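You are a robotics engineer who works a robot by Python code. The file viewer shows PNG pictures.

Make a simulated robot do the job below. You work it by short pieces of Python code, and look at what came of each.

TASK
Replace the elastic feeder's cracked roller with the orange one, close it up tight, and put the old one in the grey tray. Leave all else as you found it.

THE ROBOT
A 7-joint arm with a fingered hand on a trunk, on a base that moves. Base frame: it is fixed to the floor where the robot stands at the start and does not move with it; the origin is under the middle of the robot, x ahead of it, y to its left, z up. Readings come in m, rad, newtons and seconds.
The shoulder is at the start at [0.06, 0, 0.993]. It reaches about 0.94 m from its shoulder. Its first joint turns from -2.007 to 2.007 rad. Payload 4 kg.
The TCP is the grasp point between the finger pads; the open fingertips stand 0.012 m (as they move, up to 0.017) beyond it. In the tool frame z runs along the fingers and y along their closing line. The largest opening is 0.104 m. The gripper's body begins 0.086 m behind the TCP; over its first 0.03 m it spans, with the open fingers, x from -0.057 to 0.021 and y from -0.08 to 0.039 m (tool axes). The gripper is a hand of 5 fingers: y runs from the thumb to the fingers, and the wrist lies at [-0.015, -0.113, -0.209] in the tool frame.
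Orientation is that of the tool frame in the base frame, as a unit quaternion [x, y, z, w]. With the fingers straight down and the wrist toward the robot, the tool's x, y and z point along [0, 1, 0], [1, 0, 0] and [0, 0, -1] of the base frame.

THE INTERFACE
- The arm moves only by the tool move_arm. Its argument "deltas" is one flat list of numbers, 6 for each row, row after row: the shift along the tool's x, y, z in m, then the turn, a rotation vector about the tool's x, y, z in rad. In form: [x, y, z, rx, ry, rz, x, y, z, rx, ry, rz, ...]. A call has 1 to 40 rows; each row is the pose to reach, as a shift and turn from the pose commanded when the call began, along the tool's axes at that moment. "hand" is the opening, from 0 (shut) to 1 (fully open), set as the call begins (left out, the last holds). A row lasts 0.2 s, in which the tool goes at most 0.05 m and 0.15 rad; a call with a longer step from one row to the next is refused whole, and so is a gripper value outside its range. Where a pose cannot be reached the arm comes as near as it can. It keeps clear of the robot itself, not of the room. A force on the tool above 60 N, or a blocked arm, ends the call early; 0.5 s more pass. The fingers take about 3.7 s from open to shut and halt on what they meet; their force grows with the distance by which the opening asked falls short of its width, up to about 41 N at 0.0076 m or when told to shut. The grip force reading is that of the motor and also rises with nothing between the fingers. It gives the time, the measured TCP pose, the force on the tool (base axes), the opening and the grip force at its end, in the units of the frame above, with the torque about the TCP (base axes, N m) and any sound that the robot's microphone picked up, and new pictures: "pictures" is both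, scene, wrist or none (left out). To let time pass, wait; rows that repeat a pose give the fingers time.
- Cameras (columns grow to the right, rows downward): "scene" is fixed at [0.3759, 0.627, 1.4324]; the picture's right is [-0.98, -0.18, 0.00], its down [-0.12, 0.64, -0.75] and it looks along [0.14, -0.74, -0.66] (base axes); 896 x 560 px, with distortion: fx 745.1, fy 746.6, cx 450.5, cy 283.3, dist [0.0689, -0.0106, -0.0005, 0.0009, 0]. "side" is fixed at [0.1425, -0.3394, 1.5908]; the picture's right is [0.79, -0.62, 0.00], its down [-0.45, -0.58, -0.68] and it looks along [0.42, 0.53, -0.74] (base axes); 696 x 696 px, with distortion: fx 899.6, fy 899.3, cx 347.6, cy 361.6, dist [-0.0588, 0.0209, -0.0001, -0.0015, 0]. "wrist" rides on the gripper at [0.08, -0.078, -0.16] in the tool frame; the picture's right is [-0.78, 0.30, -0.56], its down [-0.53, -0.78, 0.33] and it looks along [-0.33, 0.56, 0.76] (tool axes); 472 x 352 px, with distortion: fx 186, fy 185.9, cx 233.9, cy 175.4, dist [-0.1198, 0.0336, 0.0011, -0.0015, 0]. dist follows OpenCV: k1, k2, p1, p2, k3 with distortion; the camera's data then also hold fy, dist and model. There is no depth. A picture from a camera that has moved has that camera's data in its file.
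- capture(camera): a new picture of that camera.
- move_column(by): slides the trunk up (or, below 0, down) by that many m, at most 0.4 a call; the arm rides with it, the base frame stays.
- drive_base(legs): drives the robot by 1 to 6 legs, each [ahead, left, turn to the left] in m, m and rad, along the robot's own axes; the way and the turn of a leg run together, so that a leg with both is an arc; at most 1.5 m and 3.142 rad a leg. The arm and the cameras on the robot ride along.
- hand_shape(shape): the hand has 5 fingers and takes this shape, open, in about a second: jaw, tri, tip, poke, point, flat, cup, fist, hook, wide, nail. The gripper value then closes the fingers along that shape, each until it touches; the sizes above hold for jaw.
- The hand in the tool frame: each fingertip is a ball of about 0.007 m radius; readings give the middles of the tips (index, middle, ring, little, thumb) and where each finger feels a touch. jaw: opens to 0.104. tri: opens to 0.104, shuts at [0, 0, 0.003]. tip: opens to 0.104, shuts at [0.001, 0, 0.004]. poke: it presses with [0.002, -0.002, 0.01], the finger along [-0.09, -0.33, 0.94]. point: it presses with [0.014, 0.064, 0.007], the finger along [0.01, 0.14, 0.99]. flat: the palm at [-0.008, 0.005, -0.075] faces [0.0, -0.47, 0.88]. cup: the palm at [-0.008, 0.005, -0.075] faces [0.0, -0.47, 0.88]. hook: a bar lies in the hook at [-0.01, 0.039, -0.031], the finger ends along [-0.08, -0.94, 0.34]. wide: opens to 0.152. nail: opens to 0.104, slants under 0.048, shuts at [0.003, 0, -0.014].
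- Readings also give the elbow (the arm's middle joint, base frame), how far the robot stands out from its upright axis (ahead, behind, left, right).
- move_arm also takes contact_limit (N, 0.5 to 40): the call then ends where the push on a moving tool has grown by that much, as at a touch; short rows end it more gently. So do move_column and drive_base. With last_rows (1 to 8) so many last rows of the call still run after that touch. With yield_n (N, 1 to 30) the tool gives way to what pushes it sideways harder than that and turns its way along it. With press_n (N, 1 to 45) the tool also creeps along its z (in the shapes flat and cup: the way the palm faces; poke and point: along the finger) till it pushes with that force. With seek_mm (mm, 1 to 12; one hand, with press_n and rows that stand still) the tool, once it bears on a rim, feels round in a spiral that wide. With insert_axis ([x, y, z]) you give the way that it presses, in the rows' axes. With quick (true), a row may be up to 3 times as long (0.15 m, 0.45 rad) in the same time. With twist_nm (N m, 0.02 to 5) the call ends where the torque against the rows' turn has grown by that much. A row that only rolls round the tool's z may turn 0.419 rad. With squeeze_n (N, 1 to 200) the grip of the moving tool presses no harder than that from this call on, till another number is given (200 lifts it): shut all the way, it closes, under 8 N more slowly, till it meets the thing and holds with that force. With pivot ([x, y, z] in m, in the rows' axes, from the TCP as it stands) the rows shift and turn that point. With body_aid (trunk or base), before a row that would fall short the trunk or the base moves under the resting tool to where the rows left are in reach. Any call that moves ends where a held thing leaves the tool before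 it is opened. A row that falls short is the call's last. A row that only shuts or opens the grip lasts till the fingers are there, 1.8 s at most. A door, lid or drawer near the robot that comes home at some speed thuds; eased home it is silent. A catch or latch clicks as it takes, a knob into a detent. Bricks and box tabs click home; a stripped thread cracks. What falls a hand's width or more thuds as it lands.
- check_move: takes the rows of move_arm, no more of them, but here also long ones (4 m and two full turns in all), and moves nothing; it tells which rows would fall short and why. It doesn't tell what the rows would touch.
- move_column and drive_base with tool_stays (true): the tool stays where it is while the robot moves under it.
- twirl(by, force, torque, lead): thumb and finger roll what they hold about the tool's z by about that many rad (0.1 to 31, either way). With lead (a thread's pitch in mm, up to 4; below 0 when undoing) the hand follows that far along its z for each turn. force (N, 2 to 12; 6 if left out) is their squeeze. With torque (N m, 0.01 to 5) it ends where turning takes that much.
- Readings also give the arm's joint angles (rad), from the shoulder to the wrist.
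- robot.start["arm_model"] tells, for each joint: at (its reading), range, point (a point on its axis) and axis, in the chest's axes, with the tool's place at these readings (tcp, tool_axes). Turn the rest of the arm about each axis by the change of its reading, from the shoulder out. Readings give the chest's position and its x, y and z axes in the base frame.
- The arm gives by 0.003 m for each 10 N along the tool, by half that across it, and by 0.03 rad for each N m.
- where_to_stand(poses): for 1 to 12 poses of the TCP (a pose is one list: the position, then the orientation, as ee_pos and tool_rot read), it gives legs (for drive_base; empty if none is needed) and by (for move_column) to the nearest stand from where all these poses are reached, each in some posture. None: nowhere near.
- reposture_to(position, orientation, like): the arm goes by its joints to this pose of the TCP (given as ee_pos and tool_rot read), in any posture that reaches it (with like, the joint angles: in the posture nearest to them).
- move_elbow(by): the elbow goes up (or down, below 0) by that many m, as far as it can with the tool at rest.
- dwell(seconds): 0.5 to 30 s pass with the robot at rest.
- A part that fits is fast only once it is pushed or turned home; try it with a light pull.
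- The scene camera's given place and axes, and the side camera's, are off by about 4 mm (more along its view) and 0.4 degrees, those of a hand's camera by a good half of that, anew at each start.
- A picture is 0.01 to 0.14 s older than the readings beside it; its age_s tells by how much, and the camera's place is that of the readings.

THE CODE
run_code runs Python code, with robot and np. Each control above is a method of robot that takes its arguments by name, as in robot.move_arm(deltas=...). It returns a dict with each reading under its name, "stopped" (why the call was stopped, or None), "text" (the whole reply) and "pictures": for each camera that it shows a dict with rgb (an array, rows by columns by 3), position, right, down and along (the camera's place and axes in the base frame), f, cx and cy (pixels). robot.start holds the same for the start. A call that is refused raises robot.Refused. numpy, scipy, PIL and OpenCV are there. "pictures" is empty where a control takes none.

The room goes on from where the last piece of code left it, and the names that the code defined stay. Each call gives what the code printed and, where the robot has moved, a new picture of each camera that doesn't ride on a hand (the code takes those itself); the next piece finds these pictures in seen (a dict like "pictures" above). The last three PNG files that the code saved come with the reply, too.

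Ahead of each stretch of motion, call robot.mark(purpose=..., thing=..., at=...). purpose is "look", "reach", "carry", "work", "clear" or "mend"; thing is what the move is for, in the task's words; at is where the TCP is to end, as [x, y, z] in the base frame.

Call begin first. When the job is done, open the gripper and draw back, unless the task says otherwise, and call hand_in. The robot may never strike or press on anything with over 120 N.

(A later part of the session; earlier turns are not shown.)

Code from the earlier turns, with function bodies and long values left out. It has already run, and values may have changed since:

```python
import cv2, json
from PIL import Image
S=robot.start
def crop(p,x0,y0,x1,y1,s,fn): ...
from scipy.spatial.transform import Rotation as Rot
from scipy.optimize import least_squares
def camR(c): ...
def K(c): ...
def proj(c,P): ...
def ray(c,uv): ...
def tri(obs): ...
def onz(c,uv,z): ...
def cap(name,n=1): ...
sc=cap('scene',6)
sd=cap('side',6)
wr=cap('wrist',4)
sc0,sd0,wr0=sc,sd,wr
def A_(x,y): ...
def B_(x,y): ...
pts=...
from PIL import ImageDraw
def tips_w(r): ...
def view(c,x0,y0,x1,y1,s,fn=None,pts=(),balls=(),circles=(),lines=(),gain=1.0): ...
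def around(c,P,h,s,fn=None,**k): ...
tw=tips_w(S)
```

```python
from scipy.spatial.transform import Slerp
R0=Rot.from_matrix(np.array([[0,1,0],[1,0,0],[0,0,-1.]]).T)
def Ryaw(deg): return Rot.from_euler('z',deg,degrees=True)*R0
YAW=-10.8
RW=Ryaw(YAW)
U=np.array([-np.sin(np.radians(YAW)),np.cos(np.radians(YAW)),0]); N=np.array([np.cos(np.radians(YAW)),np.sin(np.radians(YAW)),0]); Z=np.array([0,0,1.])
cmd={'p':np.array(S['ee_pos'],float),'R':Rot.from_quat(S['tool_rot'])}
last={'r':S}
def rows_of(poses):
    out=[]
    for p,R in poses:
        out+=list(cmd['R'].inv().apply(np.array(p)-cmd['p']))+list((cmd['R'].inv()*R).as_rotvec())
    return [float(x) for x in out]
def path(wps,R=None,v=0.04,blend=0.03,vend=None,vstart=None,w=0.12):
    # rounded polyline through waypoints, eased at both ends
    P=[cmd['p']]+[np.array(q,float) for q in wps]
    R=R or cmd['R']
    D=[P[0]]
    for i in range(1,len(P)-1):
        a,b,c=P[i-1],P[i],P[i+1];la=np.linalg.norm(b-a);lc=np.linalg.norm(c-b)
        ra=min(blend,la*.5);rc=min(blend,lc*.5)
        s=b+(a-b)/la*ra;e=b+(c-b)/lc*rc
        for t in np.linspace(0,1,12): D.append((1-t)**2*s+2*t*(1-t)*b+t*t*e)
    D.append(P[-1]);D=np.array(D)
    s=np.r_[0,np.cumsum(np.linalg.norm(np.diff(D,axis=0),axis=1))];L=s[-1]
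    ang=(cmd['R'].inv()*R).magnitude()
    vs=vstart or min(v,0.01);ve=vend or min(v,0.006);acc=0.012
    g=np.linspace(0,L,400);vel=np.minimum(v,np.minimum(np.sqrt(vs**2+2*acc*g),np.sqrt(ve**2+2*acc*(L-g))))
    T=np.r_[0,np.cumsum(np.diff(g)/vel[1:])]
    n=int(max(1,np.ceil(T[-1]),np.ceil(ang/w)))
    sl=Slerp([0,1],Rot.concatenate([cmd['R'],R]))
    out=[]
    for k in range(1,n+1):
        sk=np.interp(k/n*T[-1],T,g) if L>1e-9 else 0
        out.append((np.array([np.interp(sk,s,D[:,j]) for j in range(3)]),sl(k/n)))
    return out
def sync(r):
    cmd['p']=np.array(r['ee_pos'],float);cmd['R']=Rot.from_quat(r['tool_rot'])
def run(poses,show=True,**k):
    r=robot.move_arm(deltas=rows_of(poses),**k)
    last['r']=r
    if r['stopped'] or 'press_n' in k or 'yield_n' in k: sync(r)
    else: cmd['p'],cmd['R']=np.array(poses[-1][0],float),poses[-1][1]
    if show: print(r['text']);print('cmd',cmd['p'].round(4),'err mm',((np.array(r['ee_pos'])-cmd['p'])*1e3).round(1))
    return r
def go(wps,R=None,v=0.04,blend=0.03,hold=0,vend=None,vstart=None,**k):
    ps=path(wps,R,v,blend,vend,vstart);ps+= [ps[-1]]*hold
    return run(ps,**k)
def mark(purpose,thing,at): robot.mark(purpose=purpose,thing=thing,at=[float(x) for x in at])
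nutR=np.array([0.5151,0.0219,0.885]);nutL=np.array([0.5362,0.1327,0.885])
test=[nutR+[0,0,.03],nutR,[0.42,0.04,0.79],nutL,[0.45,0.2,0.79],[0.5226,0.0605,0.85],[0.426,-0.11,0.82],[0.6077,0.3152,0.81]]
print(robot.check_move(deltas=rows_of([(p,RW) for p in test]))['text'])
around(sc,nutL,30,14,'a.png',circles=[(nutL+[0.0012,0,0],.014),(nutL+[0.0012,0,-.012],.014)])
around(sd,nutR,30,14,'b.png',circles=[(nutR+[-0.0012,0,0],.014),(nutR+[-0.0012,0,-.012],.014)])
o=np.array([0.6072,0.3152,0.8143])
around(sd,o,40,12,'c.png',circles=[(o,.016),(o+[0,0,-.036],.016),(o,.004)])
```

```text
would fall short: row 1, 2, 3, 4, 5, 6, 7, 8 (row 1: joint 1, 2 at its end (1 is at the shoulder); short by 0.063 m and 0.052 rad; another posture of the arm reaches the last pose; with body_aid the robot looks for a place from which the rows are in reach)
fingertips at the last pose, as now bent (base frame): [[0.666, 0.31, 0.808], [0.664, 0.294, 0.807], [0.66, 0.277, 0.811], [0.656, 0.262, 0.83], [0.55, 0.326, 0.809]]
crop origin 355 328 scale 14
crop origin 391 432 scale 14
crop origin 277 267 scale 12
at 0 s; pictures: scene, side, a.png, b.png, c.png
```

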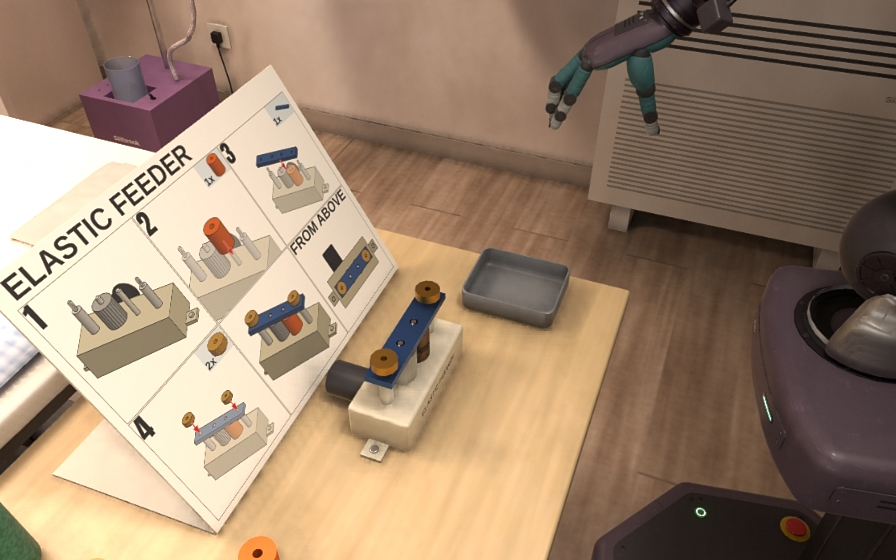

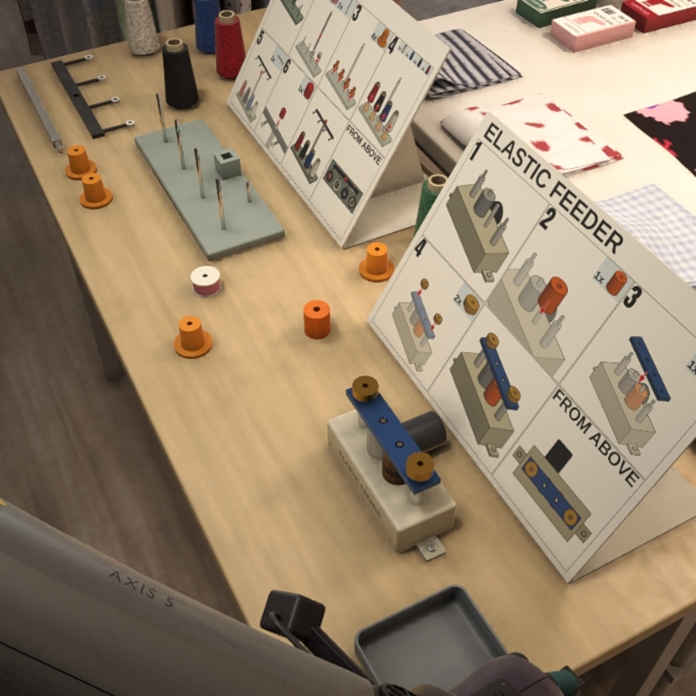

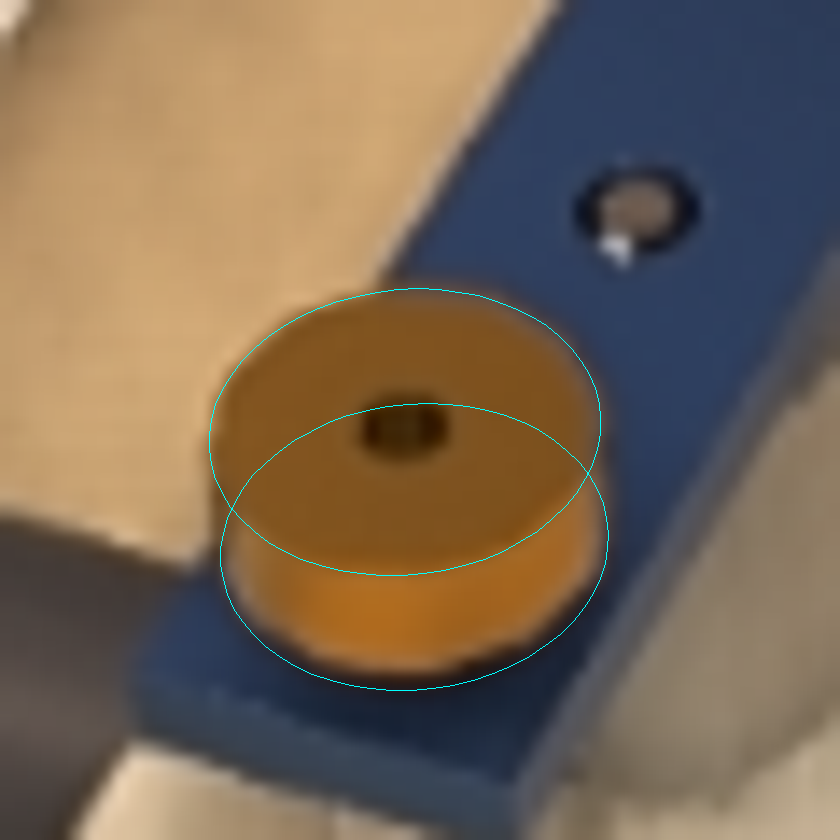

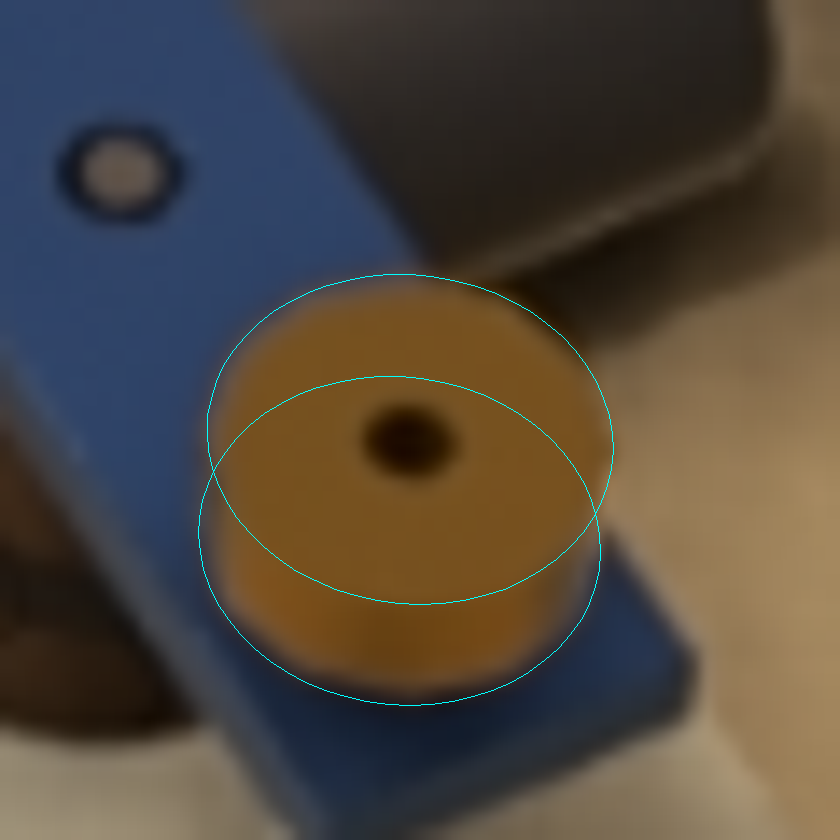

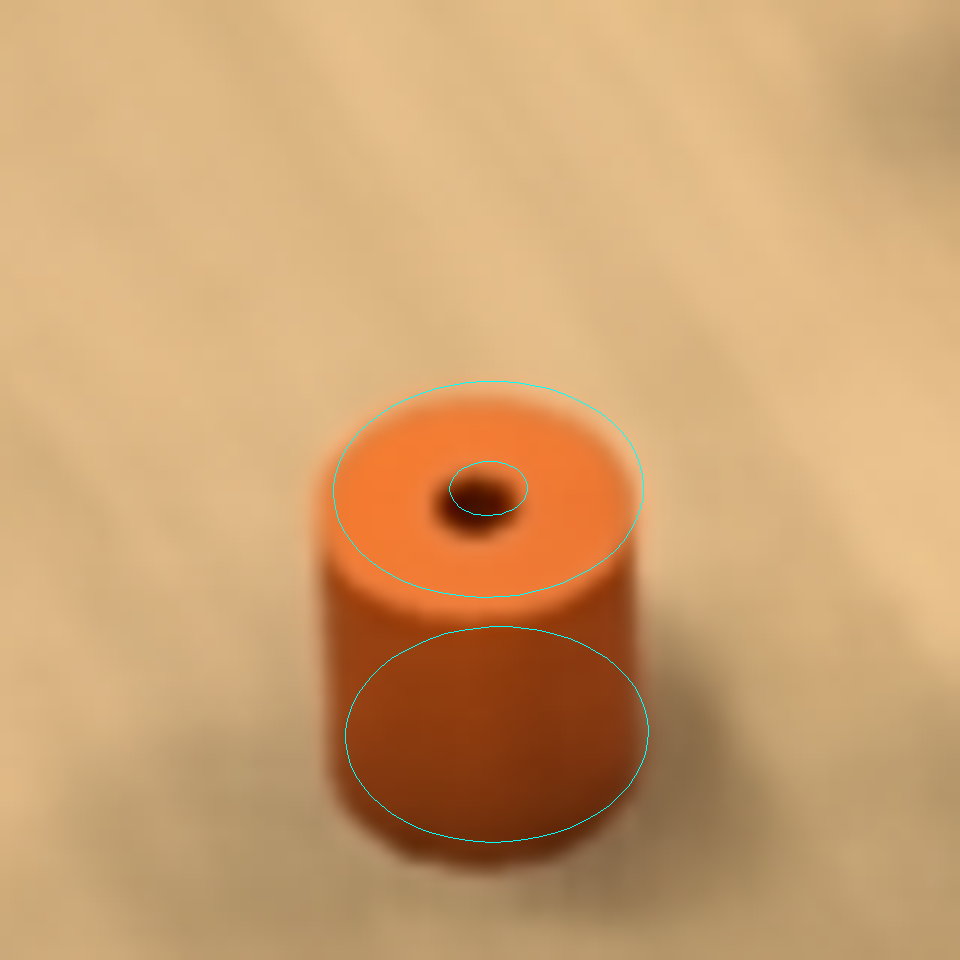

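```python
AM=S['arm_model'];q_at=np.array(AM['at']);rng=np.array(AM['range']);PT=np.array(AM['point']);AX=np.array(AM['axis']);AX/=np.linalg.norm(AX,axis=1)[:,None]
def fk(q,chest=np.array(S['chest position'])):
    R=np.eye(3);t=np.zeros(3);js=[]
    for i in range(7):
        js.append(R@PT[i]+t+chest)
        Ri=Rot.from_rotvec(AX[i]*(q[i]-q_at[i])).as_matrix()
        t=t+R@(PT[i]-Ri@PT[i]);R=R@Ri
    return R@np.array(AM['tcp'])+t+chest,Rot.from_matrix(R@np.array(AM['tool_axes']).T),np.array(js)
def ik(p,R,q0,chest=np.array(S['chest position']),wreg=1e-3):
    def f(q):
        a,b,_=fk(q,chest);return np.r_[a-p,0.3*(b*R.inv()).as_rotvec(),wreg*(q-q0)]
    s=least_squares(f,np.clip(q0,rng[:,0]+1e-3,rng[:,1]-1e-3),bounds=(rng[:,0],rng[:,1]))
    return s.x,np.linalg.norm(s.fun[:6])
print(fk(q_at)[0],fk(q_at)[2].round(3))
rs=np.random.RandomState(0);sols=[]
for i in range(60):
    q0=rs.uniform(rng[:,0],rng[:,1]) if i else q_at
    q,e=ik(nutR+[0,0,.04],RW,q0)
    if e<2e-3: sols.append(q)
sols.sort(key=lambda q:np.linalg.norm(q-q_at))
for q in sols: print(q.round(2),'elbow',fk(q)[2][3].round(2),'margin',np.minimum(q-rng[:,0],rng[:,1]-q).min().round(2),'dist',np.linalg.norm(q-q_at).round(2))
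print(robot.where_to_stand(poses=[[float(x) for x in list(p)+list(RW.as_quat())] for p in test]))
```

```text
[ 0.3446 -0.2271  0.9712] [[ 0.061 -0.     0.892]
 [ 0.061 -0.     0.992]
 [ 0.057  0.002  1.097]
 [ 0.048  0.009  1.342]
 [ 0.107 -0.072  1.29 ]
 [ 0.231 -0.242  1.18 ]
 [ 0.273 -0.242  1.124]]
[-1.09  0.35 -1.17  2.03 -2.64 -0.36  2.97] elbow [0.12 0.11 1.32] margin 0.04 dist 2.35
[ 0.28  0.18  0.4   2.03 -0.65  0.39  0.82] elbow [ 0.12 -0.02  1.34] margin 0.49 dist 2.49
[ 0.86  0.3   1.07  2.03 -1.01  0.53  1.09] elbow [ 0.13 -0.08  1.33] margin 0.62 dist 2.53
[ 0.11  0.17  0.22  2.03 -0.57  0.38  0.75] elbow [ 0.12 -0.01  1.34] margin 0.48 dist 2.55
[-1.25  0.81 -1.6   2.03 -1.85 -0.75  2.41] elbow [0.14 0.24 1.23] margin 0.6 dist 2.58
[-1.25  0.86 -1.63  2.03 -1.8  -0.8   2.39] elbow [0.15 0.25 1.22] margin 0.62 dist 2.61
[-1.21  1.12 -1.77  2.03 -1.62 -1.05  2.34] elbow [0.17 0.29 1.15] margin 0.62 dist 2.8
[ 1.07  0.64  1.49  2.03 -1.39  0.86  1.29] elbow [ 0.16 -0.18  1.27] margin 0.62 dist 2.84
[-0.45  0.17 -0.4   2.03 -0.28  0.34  0.5 ] elbow [0.12 0.03 1.34] margin 0.49 dist 2.96
[-1.13  1.38 -1.92  2.03 -1.45 -1.32  2.35] elbow [0.21 0.31 1.06] margin 0.62 dist 3.03
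[-1.13  1.39 -1.92  2.03 -1.45 -1.33  2.35] elbow [0.21 0.31 1.06] margin 0.62 dist 3.04
[-1.09  1.47 -1.98  2.03 -1.39 -1.42  2.37] elbow [0.22 0.31 1.03] margin 0.58 dist 3.13
[-0.61  0.19 -0.58  2.03 -0.16  0.33  0.4 ] elbow [0.12 0.04 1.34] margin 0.5 dist 3.15
[-0.76  0.21 -0.74  2.03 -0.04  0.33  0.29] elbow [0.11 0.05 1.33] margin 0.53 dist 3.37
[ 0.99  1.28  1.86  2.03 -1.8   1.5   1.28] elbow [ 0.24 -0.28  1.09] margin 0.51 dist 3.55
[-0.8   1.92 -2.35  2.03 -1.03 -1.92  2.55] elbow [0.29 0.23 0.87] margin 0.09 dist 3.71
[-1.04  0.31 -1.09  2.03  0.37  0.35 -0.06] elbow [0.11 0.09 1.33] margin 0.62 dist 4.0
[-1.04  0.31 -1.09  2.03  0.38  0.35 -0.07] elbow [0.11 0.09 1.33] margin 0.62 dist 4.01
[-1.24  0.59 -1.46  2.03  1.04  0.55 -0.59] elbow [0.12 0.18 1.28] margin 0.62 dist 4.96
[-1.25  0.69 -1.53  2.03  1.17  0.63 -0.67] elbow [0.13 0.21 1.26] margin 0.62 dist 5.15
[-1.25  0.72 -1.55  2.03  1.2   0.66 -0.69] elbow [0.13 0.22 1.26] margin 0.62 dist 5.19
[-1.18  1.23 -1.83  2.03  1.6   1.17 -0.8 ] elbow [0.19 0.3  1.11] margin 0.62 dist 5.82
[ 1.07  0.95  1.68  2.03  1.54 -1.17 -1.82] elbow [ 0.2  -0.25  1.2 ] margin 0.62 dist 5.83
[ 1.08  0.87  1.64  2.03  1.59 -1.08 -1.82] elbow [ 0.19 -0.24  1.22] margin 0.62 dist 5.83
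[ 1.08  0.84  1.62  2.03  1.61 -1.06 -1.82] elbow [ 0.18 -0.23  1.23] margin 0.62 dist 5.83
[-1.17  1.26 -1.85  2.03  1.62  1.2  -0.8 ] elbow [0.19 0.31 1.1 ] margin 0.62 dist 5.85
[ 0.99  1.28  1.86  2.03  1.35 -1.5  -1.87] elbow [ 0.24 -0.28  1.09] margin 0.51 dist 5.88
[ 0.99  1.3   1.87  2.03  1.33 -1.52 -1.87] elbow [ 0.25 -0.28  1.08] margin 0.48 dist 5.88
[ 0.92  1.48  1.98  2.03  1.21 -1.7  -1.93] elbow [ 0.27 -0.28  1.02] margin 0.3 dist 5.95
[ 0.92  1.49  1.98  2.03  1.2  -1.71 -1.93] elbow [ 0.27 -0.28  1.02] margin 0.29 dist 5.95
[ 0.75  1.78  2.21  2.03  0.94 -2.01 -2.1 ] elbow [ 0.31 -0.23  0.92] margin 0.0 dist 6.12
[ 0.53  0.2   0.68  2.03  2.36 -0.43 -2.22] elbow [ 0.12 -0.04  1.34] margin 0.5 dist 6.33
[-0.92  1.77 -2.2   2.03  1.97  1.75 -0.68] elbow [0.27 0.27 0.92] margin 0.25 dist 6.41
[-0.    0.16  0.09  2.03  2.62 -0.37 -2.44] elbow [ 0.12 -0.    1.34] margin 0.24 dist 6.63
[-0.03  0.16  0.06  2.03  2.63 -0.36 -2.45] elbow [0.12 0.   1.34] margin 0.23 dist 6.65
{'stopped': None, 'text': 'legs: []\nby: 0.0', 'legs': [], 'by': 0.0, 'pictures': {}}
at 0 s; pictures: scene, side
```

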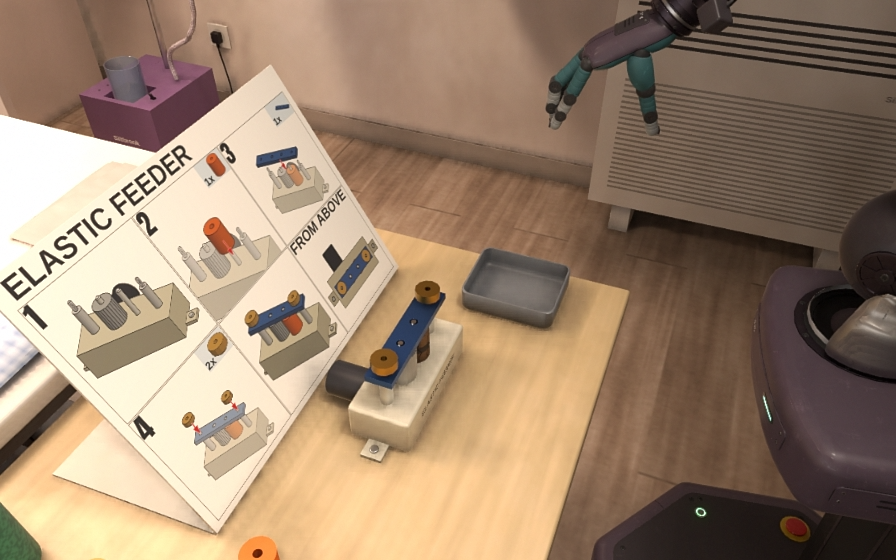

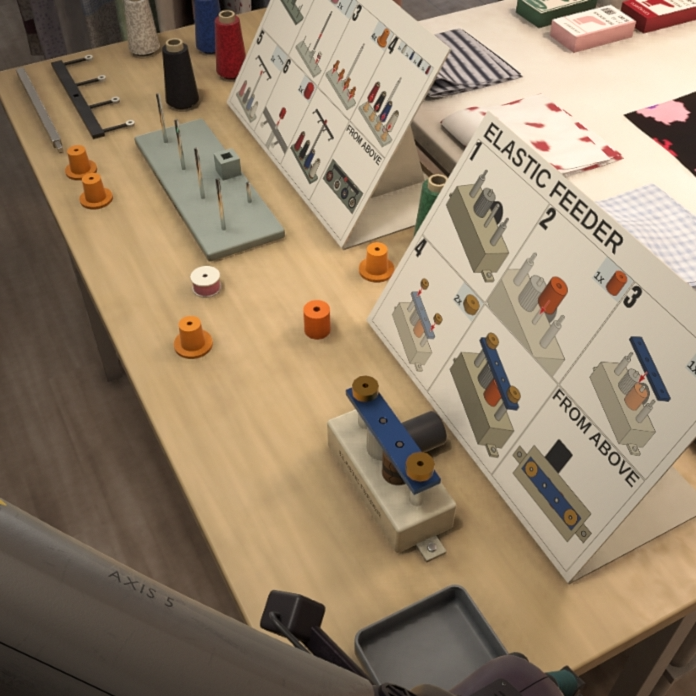

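```python
hover=nutR+[0,0,.06]
for c in ([0.28,0.18,0.4,2.03,-0.65,0.39,0.82],[0.86,0.3,1.07,2.03,-1.01,0.53,1.09],[1.07,0.64,1.49,2.03,-1.39,0.86,1.29],[-1.25,0.81,-1.6,2.03,-1.85,-0.75,2.41],[-0.45,0.17,-0.4,2.03,-0.28,0.34,0.5]):
    q,e=ik(hover,RW,np.array(c));print('\n',q.round(2))
    for t in np.linspace(0,1,7):
        p,R,js=fk(q_at+(q-q_at)*t);print('   ',p.round(3),'tilt',np.degrees(np.arccos(-R.apply([0,0,1])[2])).round())
    pp=hover
    for p in test:
        for t in np.linspace(0,1,8)[1:]:
            q,e=ik(pp+(np.array(p)-pp)*t,RW,q)
        pp=np.array(p);print(pp,q.round(2),round(e,4))
```

```text
[ 0.31  0.14  0.43  2.   -0.55  0.44  0.72]
    [ 0.345 -0.227  0.971] tilt 0.0
    [ 0.434 -0.212  0.996] tilt 13.0
    [ 0.499 -0.189  1.016] tilt 22.0
    [ 0.54  -0.158  1.022] tilt 25.0
    [ 0.557 -0.115  1.008] tilt 22.0
    [ 0.55  -0.056  0.979] tilt 13.0
    [0.515 0.022 0.945] tilt 0.0
[0.5151 0.0219 0.915 ] [ 0.25  0.19  0.37  2.04 -0.7   0.37  0.87] 0.0
[0.5151 0.0219 0.885 ] [ 0.16  0.25  0.27  2.07 -0.89  0.3   1.06] 0.0
[0.42 0.04 0.79] [ 0.09  0.35  0.3   2.41 -2.2   0.39  2.48] 0.0
[0.5362 0.1327 0.885 ] [ 0.02  0.39  0.47  1.92 -1.1   0.56  1.44] 0.0
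[0.45 0.2  0.79] [-0.29  0.53  0.41  2.11 -1.56  0.64  2.17] 0.0
[0.5226 0.0605 0.85  ] [ 0.12  0.37  0.35  2.06 -1.3   0.36  1.53] 0.0
[ 0.426 -0.11   0.82 ] [ 1.07  0.35  0.75  2.34 -2.39  0.13  2.12] 0.0
[0.6077 0.3152 0.81  ] [-0.18  0.98  0.77  1.38 -1.47  1.    1.66] 0.0

 [ 0.93  0.27  1.15  2.   -0.91  0.56  0.99]
    [ 0.345 -0.227  0.971] tilt 0.0
    [ 0.432 -0.212  0.982] tilt 11.0
    [ 0.498 -0.184  0.989] tilt 18.0
    [ 0.541 -0.148  0.988] tilt 21.0
    [ 0.558 -0.103  0.978] tilt 18.0
    [ 0.55  -0.046  0.96 ] tilt 11.0
    [0.515 0.022 0.945] tilt 0.0
[0.5151 0.0219 0.915 ] [ 0.82  0.32  1.04  2.04 -1.07  0.52  1.15] 0.0
[0.5151 0.0219 0.885 ] [ 0.72  0.37  0.93  2.07 -1.25  0.48  1.32] 0.0
[0.42 0.04 0.79] [ 0.63  0.51  0.9   2.41 -2.04  0.62  2.19] 0.0
[0.5362 0.1327 0.885 ] [ 0.43  0.56  1.01  1.92 -1.38  0.8   1.57] 0.0
[0.45 0.2  0.79] [ 0.11  0.71  0.91  2.11 -1.71  0.94  2.14] 0.0
[0.5226 0.0605 0.85  ] [ 0.58  0.53  0.93  2.06 -1.52  0.6   1.62] 0.0
[ 0.426 -0.11   0.82 ] [ 1.23  0.42  0.94  2.34 -2.1   0.2   1.78] 0.0
[0.6077 0.3152 0.81  ] [-0.11  1.05  0.92  1.38 -1.59  1.09  1.67] 0.0

 [ 1.11  0.63  1.56  2.   -1.33  0.89  1.23]
    [ 0.345 -0.227  0.971] tilt 0.0
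    [ 0.433 -0.212  0.953] tilt 8.0
    [ 0.501 -0.177  0.934] tilt 13.0
    [ 0.545 -0.131  0.92 ] tilt 15.0
    [ 0.561 -0.079  0.914] tilt 13.0
    [ 0.551 -0.026  0.921] tilt 8.0
    [0.515 0.022 0.945] tilt 0.0
[0.5151 0.0219 0.915 ] [ 1.06  0.65  1.46  2.04 -1.42  0.85  1.32] 0.0
[0.5151 0.0219 0.885 ] [ 0.99  0.69  1.37  2.07 -1.54  0.82  1.42] 0.0
[0.42 0.04 0.79] [ 0.89  0.8   1.23  2.41 -2.02  0.91  1.98] 0.0
[0.5362 0.1327 0.885 ] [ 0.59  0.79  1.32  1.92 -1.58  1.05  1.59] 0.0
[0.45 0.2  0.79] [ 0.28  0.92  1.16  2.11 -1.82  1.17  2.09] 0.0
[0.5226 0.0605 0.85  ] [ 0.8   0.79  1.28  2.06 -1.69  0.9   1.6 ] 0.0
[ 0.426 -0.11   0.82 ] [ 1.5   0.73  1.31  2.34 -1.88  0.52  1.4 ] 0.0
[0.6077 0.3152 0.81  ] [-0.03  1.16  1.12  1.38 -1.74  1.22  1.65] 0.0

 [-1.27  0.81 -1.66  2.   -1.9  -0.79  2.45]
    [ 0.345 -0.227  0.971] tilt 0.0
    [ 0.378 -0.194  0.934] tilt 10.0
    [ 0.405 -0.159  0.903] tilt 16.0
    [ 0.43  -0.126  0.882] tilt 18.0
    [ 0.457 -0.092  0.879] tilt 16.0
    [ 0.488 -0.046  0.899] tilt 10.0
    [0.515 0.022 0.945] tilt 0.0
[0.5151 0.0219 0.915 ] [-1.24  0.82 -1.57  2.04 -1.82 -0.73  2.38] 0.0
[0.5151 0.0219 0.885 ] [-1.19  0.83 -1.48  2.07 -1.71 -0.66  2.29] 0.0
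[0.42 0.04 0.79] [-1.33  0.97 -1.34  2.41 -1.1  -0.62  1.86] 0.0
[0.5362 0.1327 0.885 ] [-1.38  1.01 -1.5   1.92 -1.83 -0.72  2.73] 0.0
[0.45 0.2  0.79] [-1.66  1.14 -1.34  2.11 -1.65 -0.53  2.85] 0.0
[0.5226 0.0605 0.85  ] [-1.23  0.98 -1.42  2.06 -1.58 -0.67  2.34] 0.0
[ 0.426 -0.11   0.82 ] [-0.78  0.92 -1.43  2.34 -1.23 -0.95  1.5 ] 0.0
[0.6077 0.3152 0.81  ] [-1.34  1.43 -1.48  1.53 -1.57 -0.83  3.  ] 0.044

 [-0.45  0.14 -0.4   2.   -0.27  0.4   0.48]
    [ 0.345 -0.227  0.971] tilt 0.0
    [ 0.436 -0.214  1.   ] tilt 15.0
    [ 0.501 -0.196  1.024] tilt 24.0
    [ 0.541 -0.169  1.029] tilt 27.0
    [ 0.556 -0.127  1.013] tilt 23.0
    [ 0.548 -0.064  0.981] tilt 14.0
    [0.515 0.022 0.945] tilt 0.0
[0.5151 0.0219 0.915 ] [-0.45  0.2  -0.4   2.04 -0.28  0.31  0.51] 0.0
[0.5151 0.0219 0.885 ] [-0.46  0.26 -0.42  2.07 -0.29  0.21  0.54] 0.0
[0.42 0.04 0.79] [-0.91  0.46 -0.78  2.41 -0.21 -0.21  0.69] 0.0
[0.5362 0.1327 0.885 ] [-0.96  0.44 -0.71  1.92 -0.14  0.32  0.69] 0.0
[0.45 0.2  0.79] [-1.36  0.68 -0.85  2.11 -0.06  0.12  0.99] 0.0
[0.5226 0.0605 0.85  ] [-0.67  0.41 -0.56  2.06 -0.21  0.13  0.61] 0.0
[ 0.426 -0.11   0.82 ] [ 0.5   0.27  0.12  2.34 -0.77 -0.13  0.58] 0.0
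[0.6077 0.3152 0.81  ] [-1.02  0.93 -0.62  1.38 -0.02  0.51  0.93] 0.0
at 0 s; pictures: none, as the robot has not moved
```

```python
mark('reach','right thumb nut of the feeder',nutR)
r=robot.hand_shape(shape='tip');print(r['text'])
r=robot.reposture_to(position=[float(x) for x in hover],orientation=[float(x) for x in RW.as_quat()],like=[0.93,0.27,1.15,2.0,-0.91,0.56,0.99]);print(r['text'])
last['r']=r
cmd['p']=hover.copy();cmd['R']=RW
def shots(n=4):
    global sc,sd,wr
    sc=cap('scene',n);sd=cap('side',n);wr=cap('wrist',n)
    log.append((last['r'],sc,sd,wr));print('log idx',len(log)-1)
log=[(S,sc0,sd0,wr0)]
shots()
tw=tips_w(r);B=[(p,.007) for p in tw]
feat=[nutR,nutL,[0.5291,0.0941,0.8696],[0.5226,0.0605,0.8695]]
around(sc,hover,100,5,'a.png',balls=B,pts=feat)
around(sd,hover,110,5,'b.png',balls=B,pts=feat)
view(wr,60,40,360,300,4,'c.png',balls=B,pts=feat)
```

```text
t: 0.9
ee_pos: [0.3439, -0.2266, 0.9716]
tool_rot: [0.707, 0.707, -0.001, 0.0]
force: [0.0, 0.2, -0.2]
ft_torque: [0.04, -0.01, 0.01]
finger_gap: 0.1035
grip_force: 0.0
shape: tip
fingertips: [[-0.0007, 0.0578, 0.0023], [-0.0087, -0.0033, -0.0423], [-0.0248, -0.0068, -0.05], [-0.0356, -0.0091, -0.0559], [-0.001, -0.0588, 0.0019]]
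joint angles: [0.625, -0.045, -0.325, 2.093, -2.429, -0.819, 1.763]
elbow: [0.0464, 0.008, 1.3436]
trunk travel left (down, up): [-0.573, 0.417]
robot x, y, heading: [-0.0021, 0.0031, -0.003]
stands out: [0.411, 0.276, 0.276, 0.293]
chest position: [0.0012, -0.0003, 0.9922]
chest axes: [[1.0, 0.0, -0.0004], [0.0, 1.0, -0.0001], [0.0004, 0.0001, 1.0]]
t: 4.3
ee_pos: [0.5159, 0.0218, 0.944]
tool_rot: [0.77, 0.638, -0.002, 0.001]
force: [-0.4, 0.6, -0.9]
ft_torque: [0.01, 0.01, 0.04]
finger_gap: 0.1041
grip_force: 0.0
shape: tip
fingertips: [[0.0003, 0.0586, 0.0013], [-0.0088, -0.004, -0.0469], [-0.0254, -0.0072, -0.0555], [-0.0367, -0.0089, -0.062], [0.0004, -0.0603, 0.0021]]
joint angles: [0.88, 0.248, 1.082, 2.0, -0.866, 0.543, 0.96]
elbow: [0.1154, -0.0655, 1.3318]
trunk travel left (down, up): [-0.573, 0.417]
robot x, y, heading: [-0.0021, 0.0031, -0.003]
stands out: [0.583, 0.276, 0.276, 0.276]
chest position: [0.0005, 0.0005, 0.9919]
chest axes: [[1.0, 0.0, -0.001], [0.0, 1.0, -0.0005], [0.001, 0.0005, 1.0]]
log idx 1
crop origin 327 146 scale 5
crop origin 315 313 scale 5
at 4 s; pictures: scene, side, a.png, b.png, c.png
```

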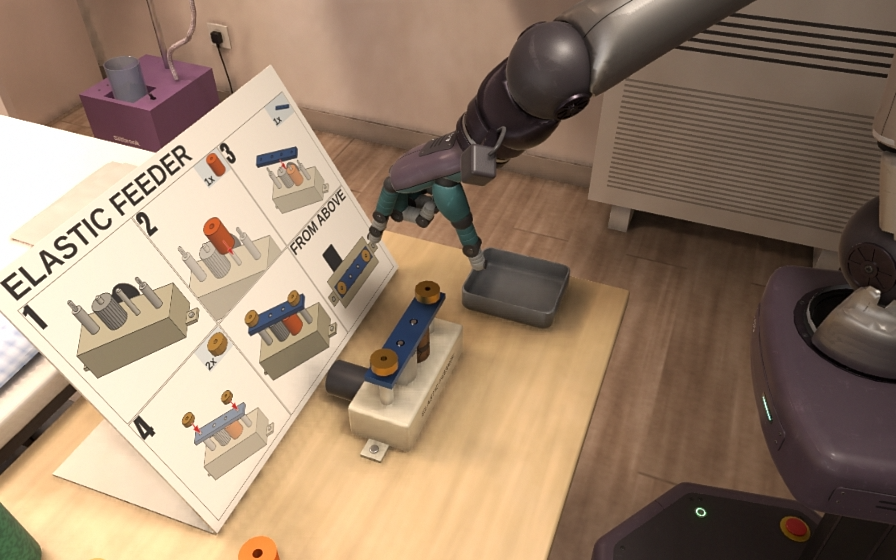

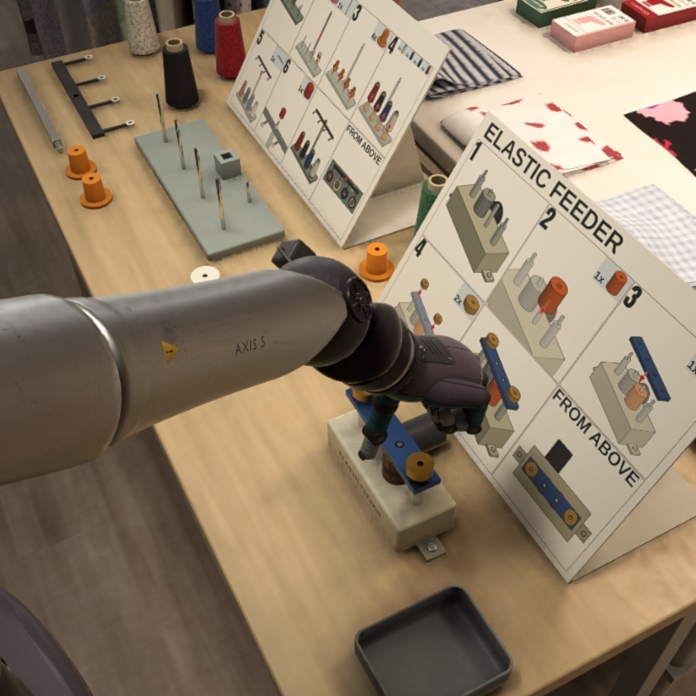

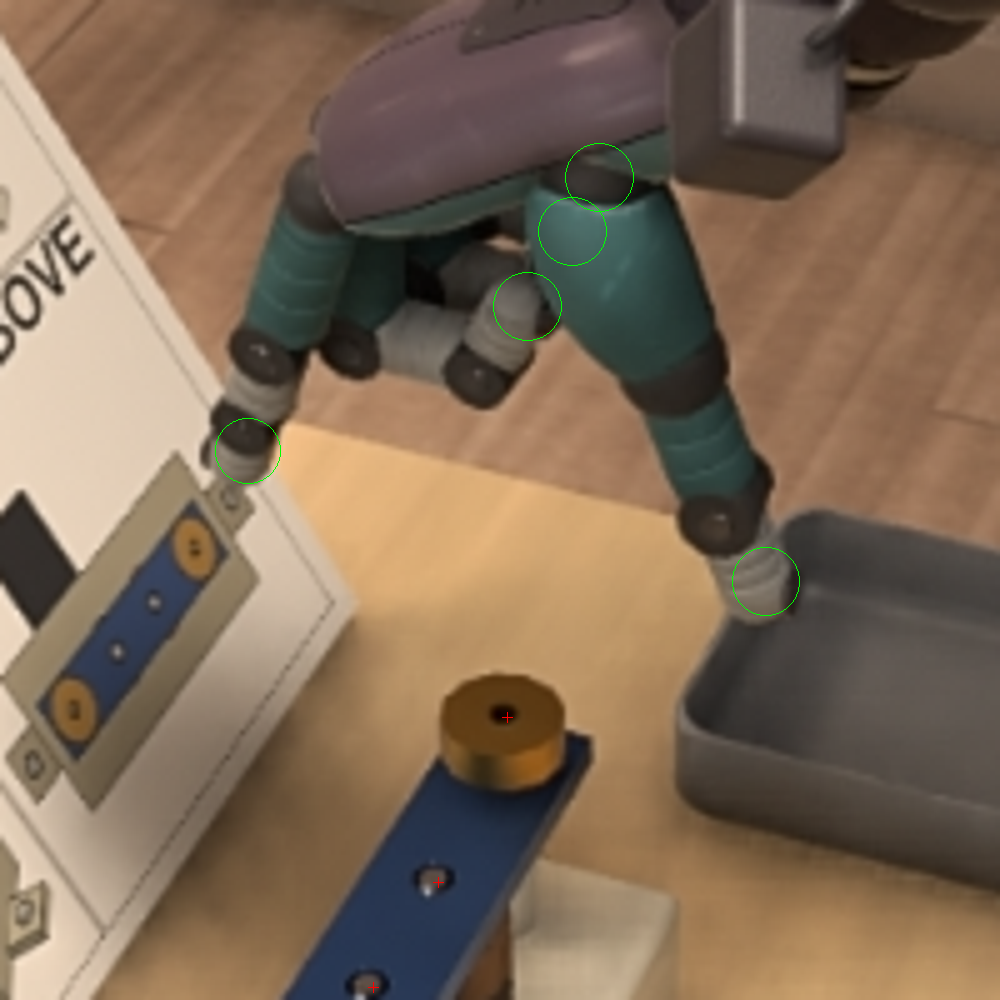

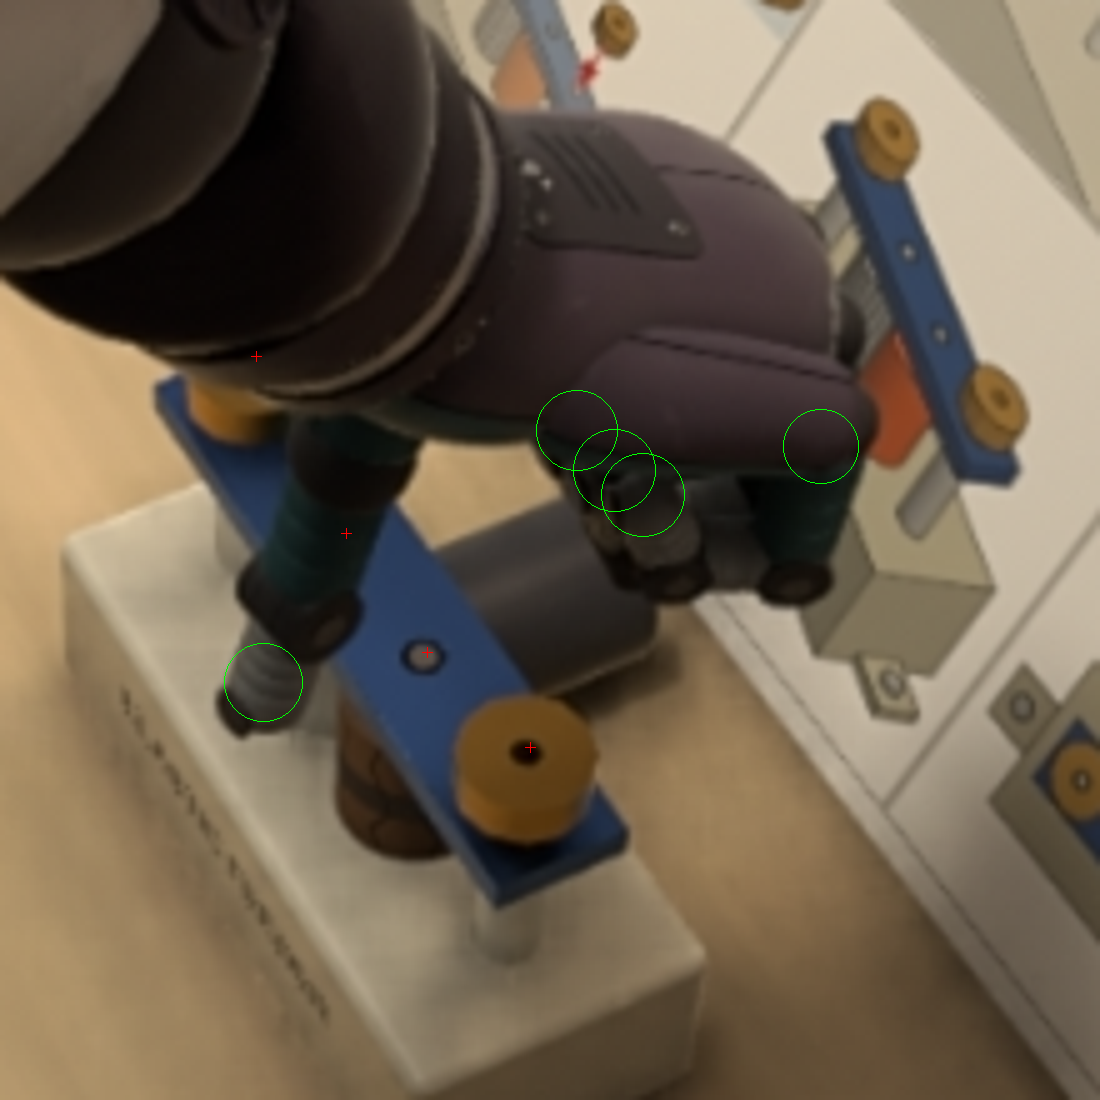

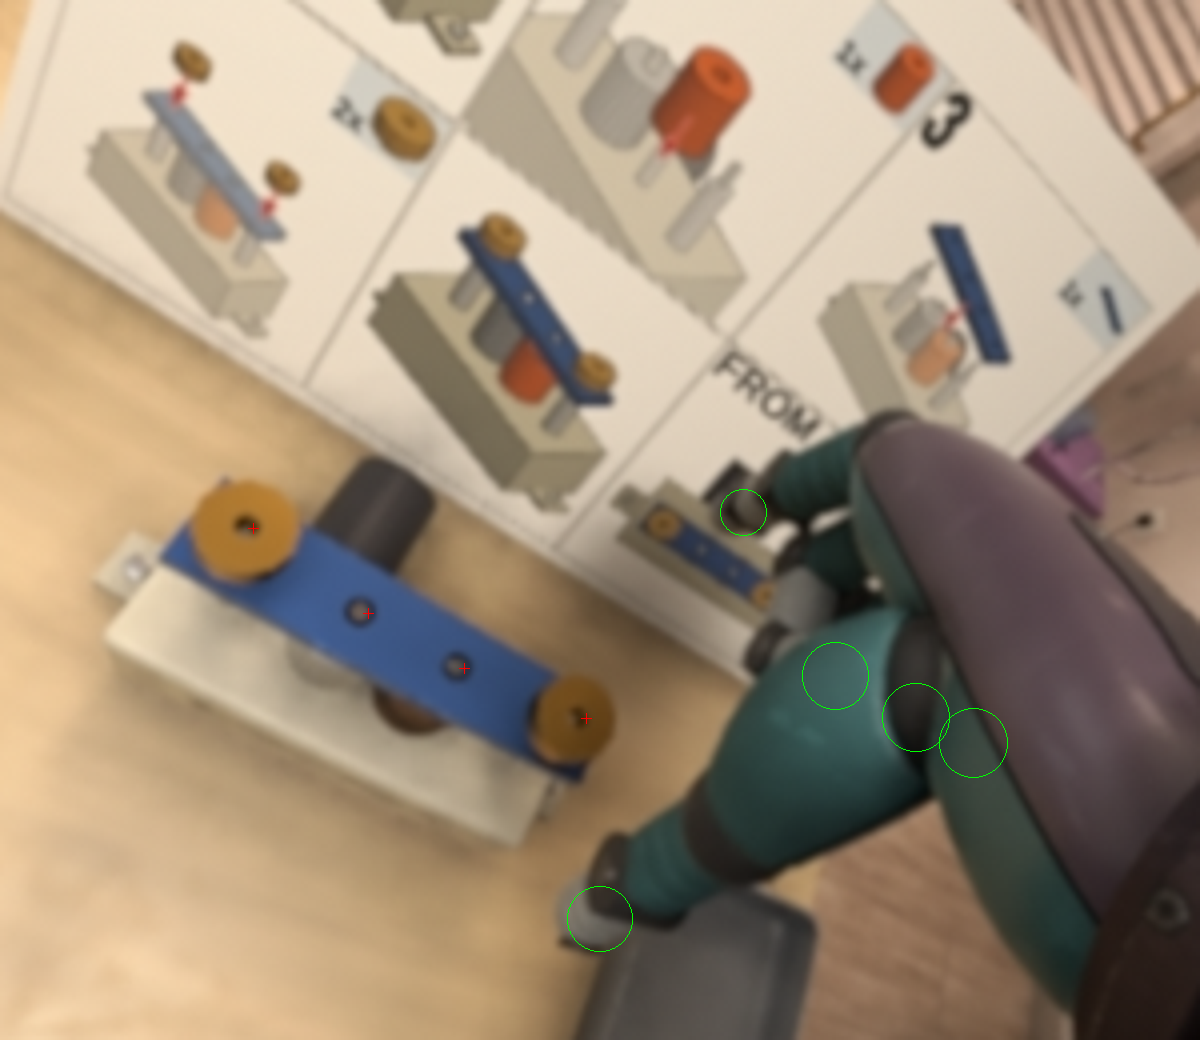

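```python
tg=np.array([0.5147,0.0228,0.8835])
mark('reach','right thumb nut of the feeder',tg)
r=go([tg],v=0.008,hand=0.42,hold=2)
def std(P=None,h=45,s=11,**k):
    shots()
    r=last['r'];tw=tips_w(r);B=[(tw[0],.007),(tw[4],.008)]
    P=np.array(r['ee_pos']) if P is None else np.array(P)
    around(sc,P,h,s,'a.png',balls=B,**k)
    around(sd,P,h,s,'b.png',balls=B,gain=1.5,**k)
    around(wr,P,h,s,'c.png',balls=B,gain=1.2,**k)
std(pts=feat)
```

```text
t: 6.4
ee_pos: [0.5144, 0.0247, 0.8834]
tool_rot: [0.77, 0.638, -0.002, 0.002]
force: [0.6, 0.4, -0.3]
mean force: [0.1, 0.06, -0.17]
ft_torque: [0.02, 0.01, -0.01]
finger_gap: 0.0412
grip_force: 0.2
shape: tip
fingertips: [[-0.0005, 0.0284, 0.0039], [-0.0088, -0.004, -0.0469], [-0.0254, -0.0072, -0.0555], [-0.0356, -0.0086, -0.0627], [-0.0015, -0.0299, 0.0022]]
joint angles: [0.644, 0.349, 0.841, 2.075, -1.225, 0.45, 1.314]
elbow: [0.1538, -0.0728, 1.3231]
joints allow a turn about the tool's z of: [3.316, -3.84]
trunk travel left (down, up): [-0.573, 0.417]
robot x, y, heading: [-0.0021, 0.0031, -0.003]
stands out: [0.568, 0.276, 0.276, 0.276]
chest position: [0.0006, 0.0005, 0.9919]
chest axes: [[1.0, 0.0, -0.0011], [0.0, 1.0, -0.0005], [0.0011, 0.0005, 1.0]]
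cmd [0.5147 0.0228 0.8835] err mm [-0.3  1.9 -0.1]
log idx 2
crop origin 383 247 scale 11
crop origin 373 417 scale 11
crop origin 186 165 scale 11
at 6 s; pictures: scene, side, a.png, b.png, c.png
```

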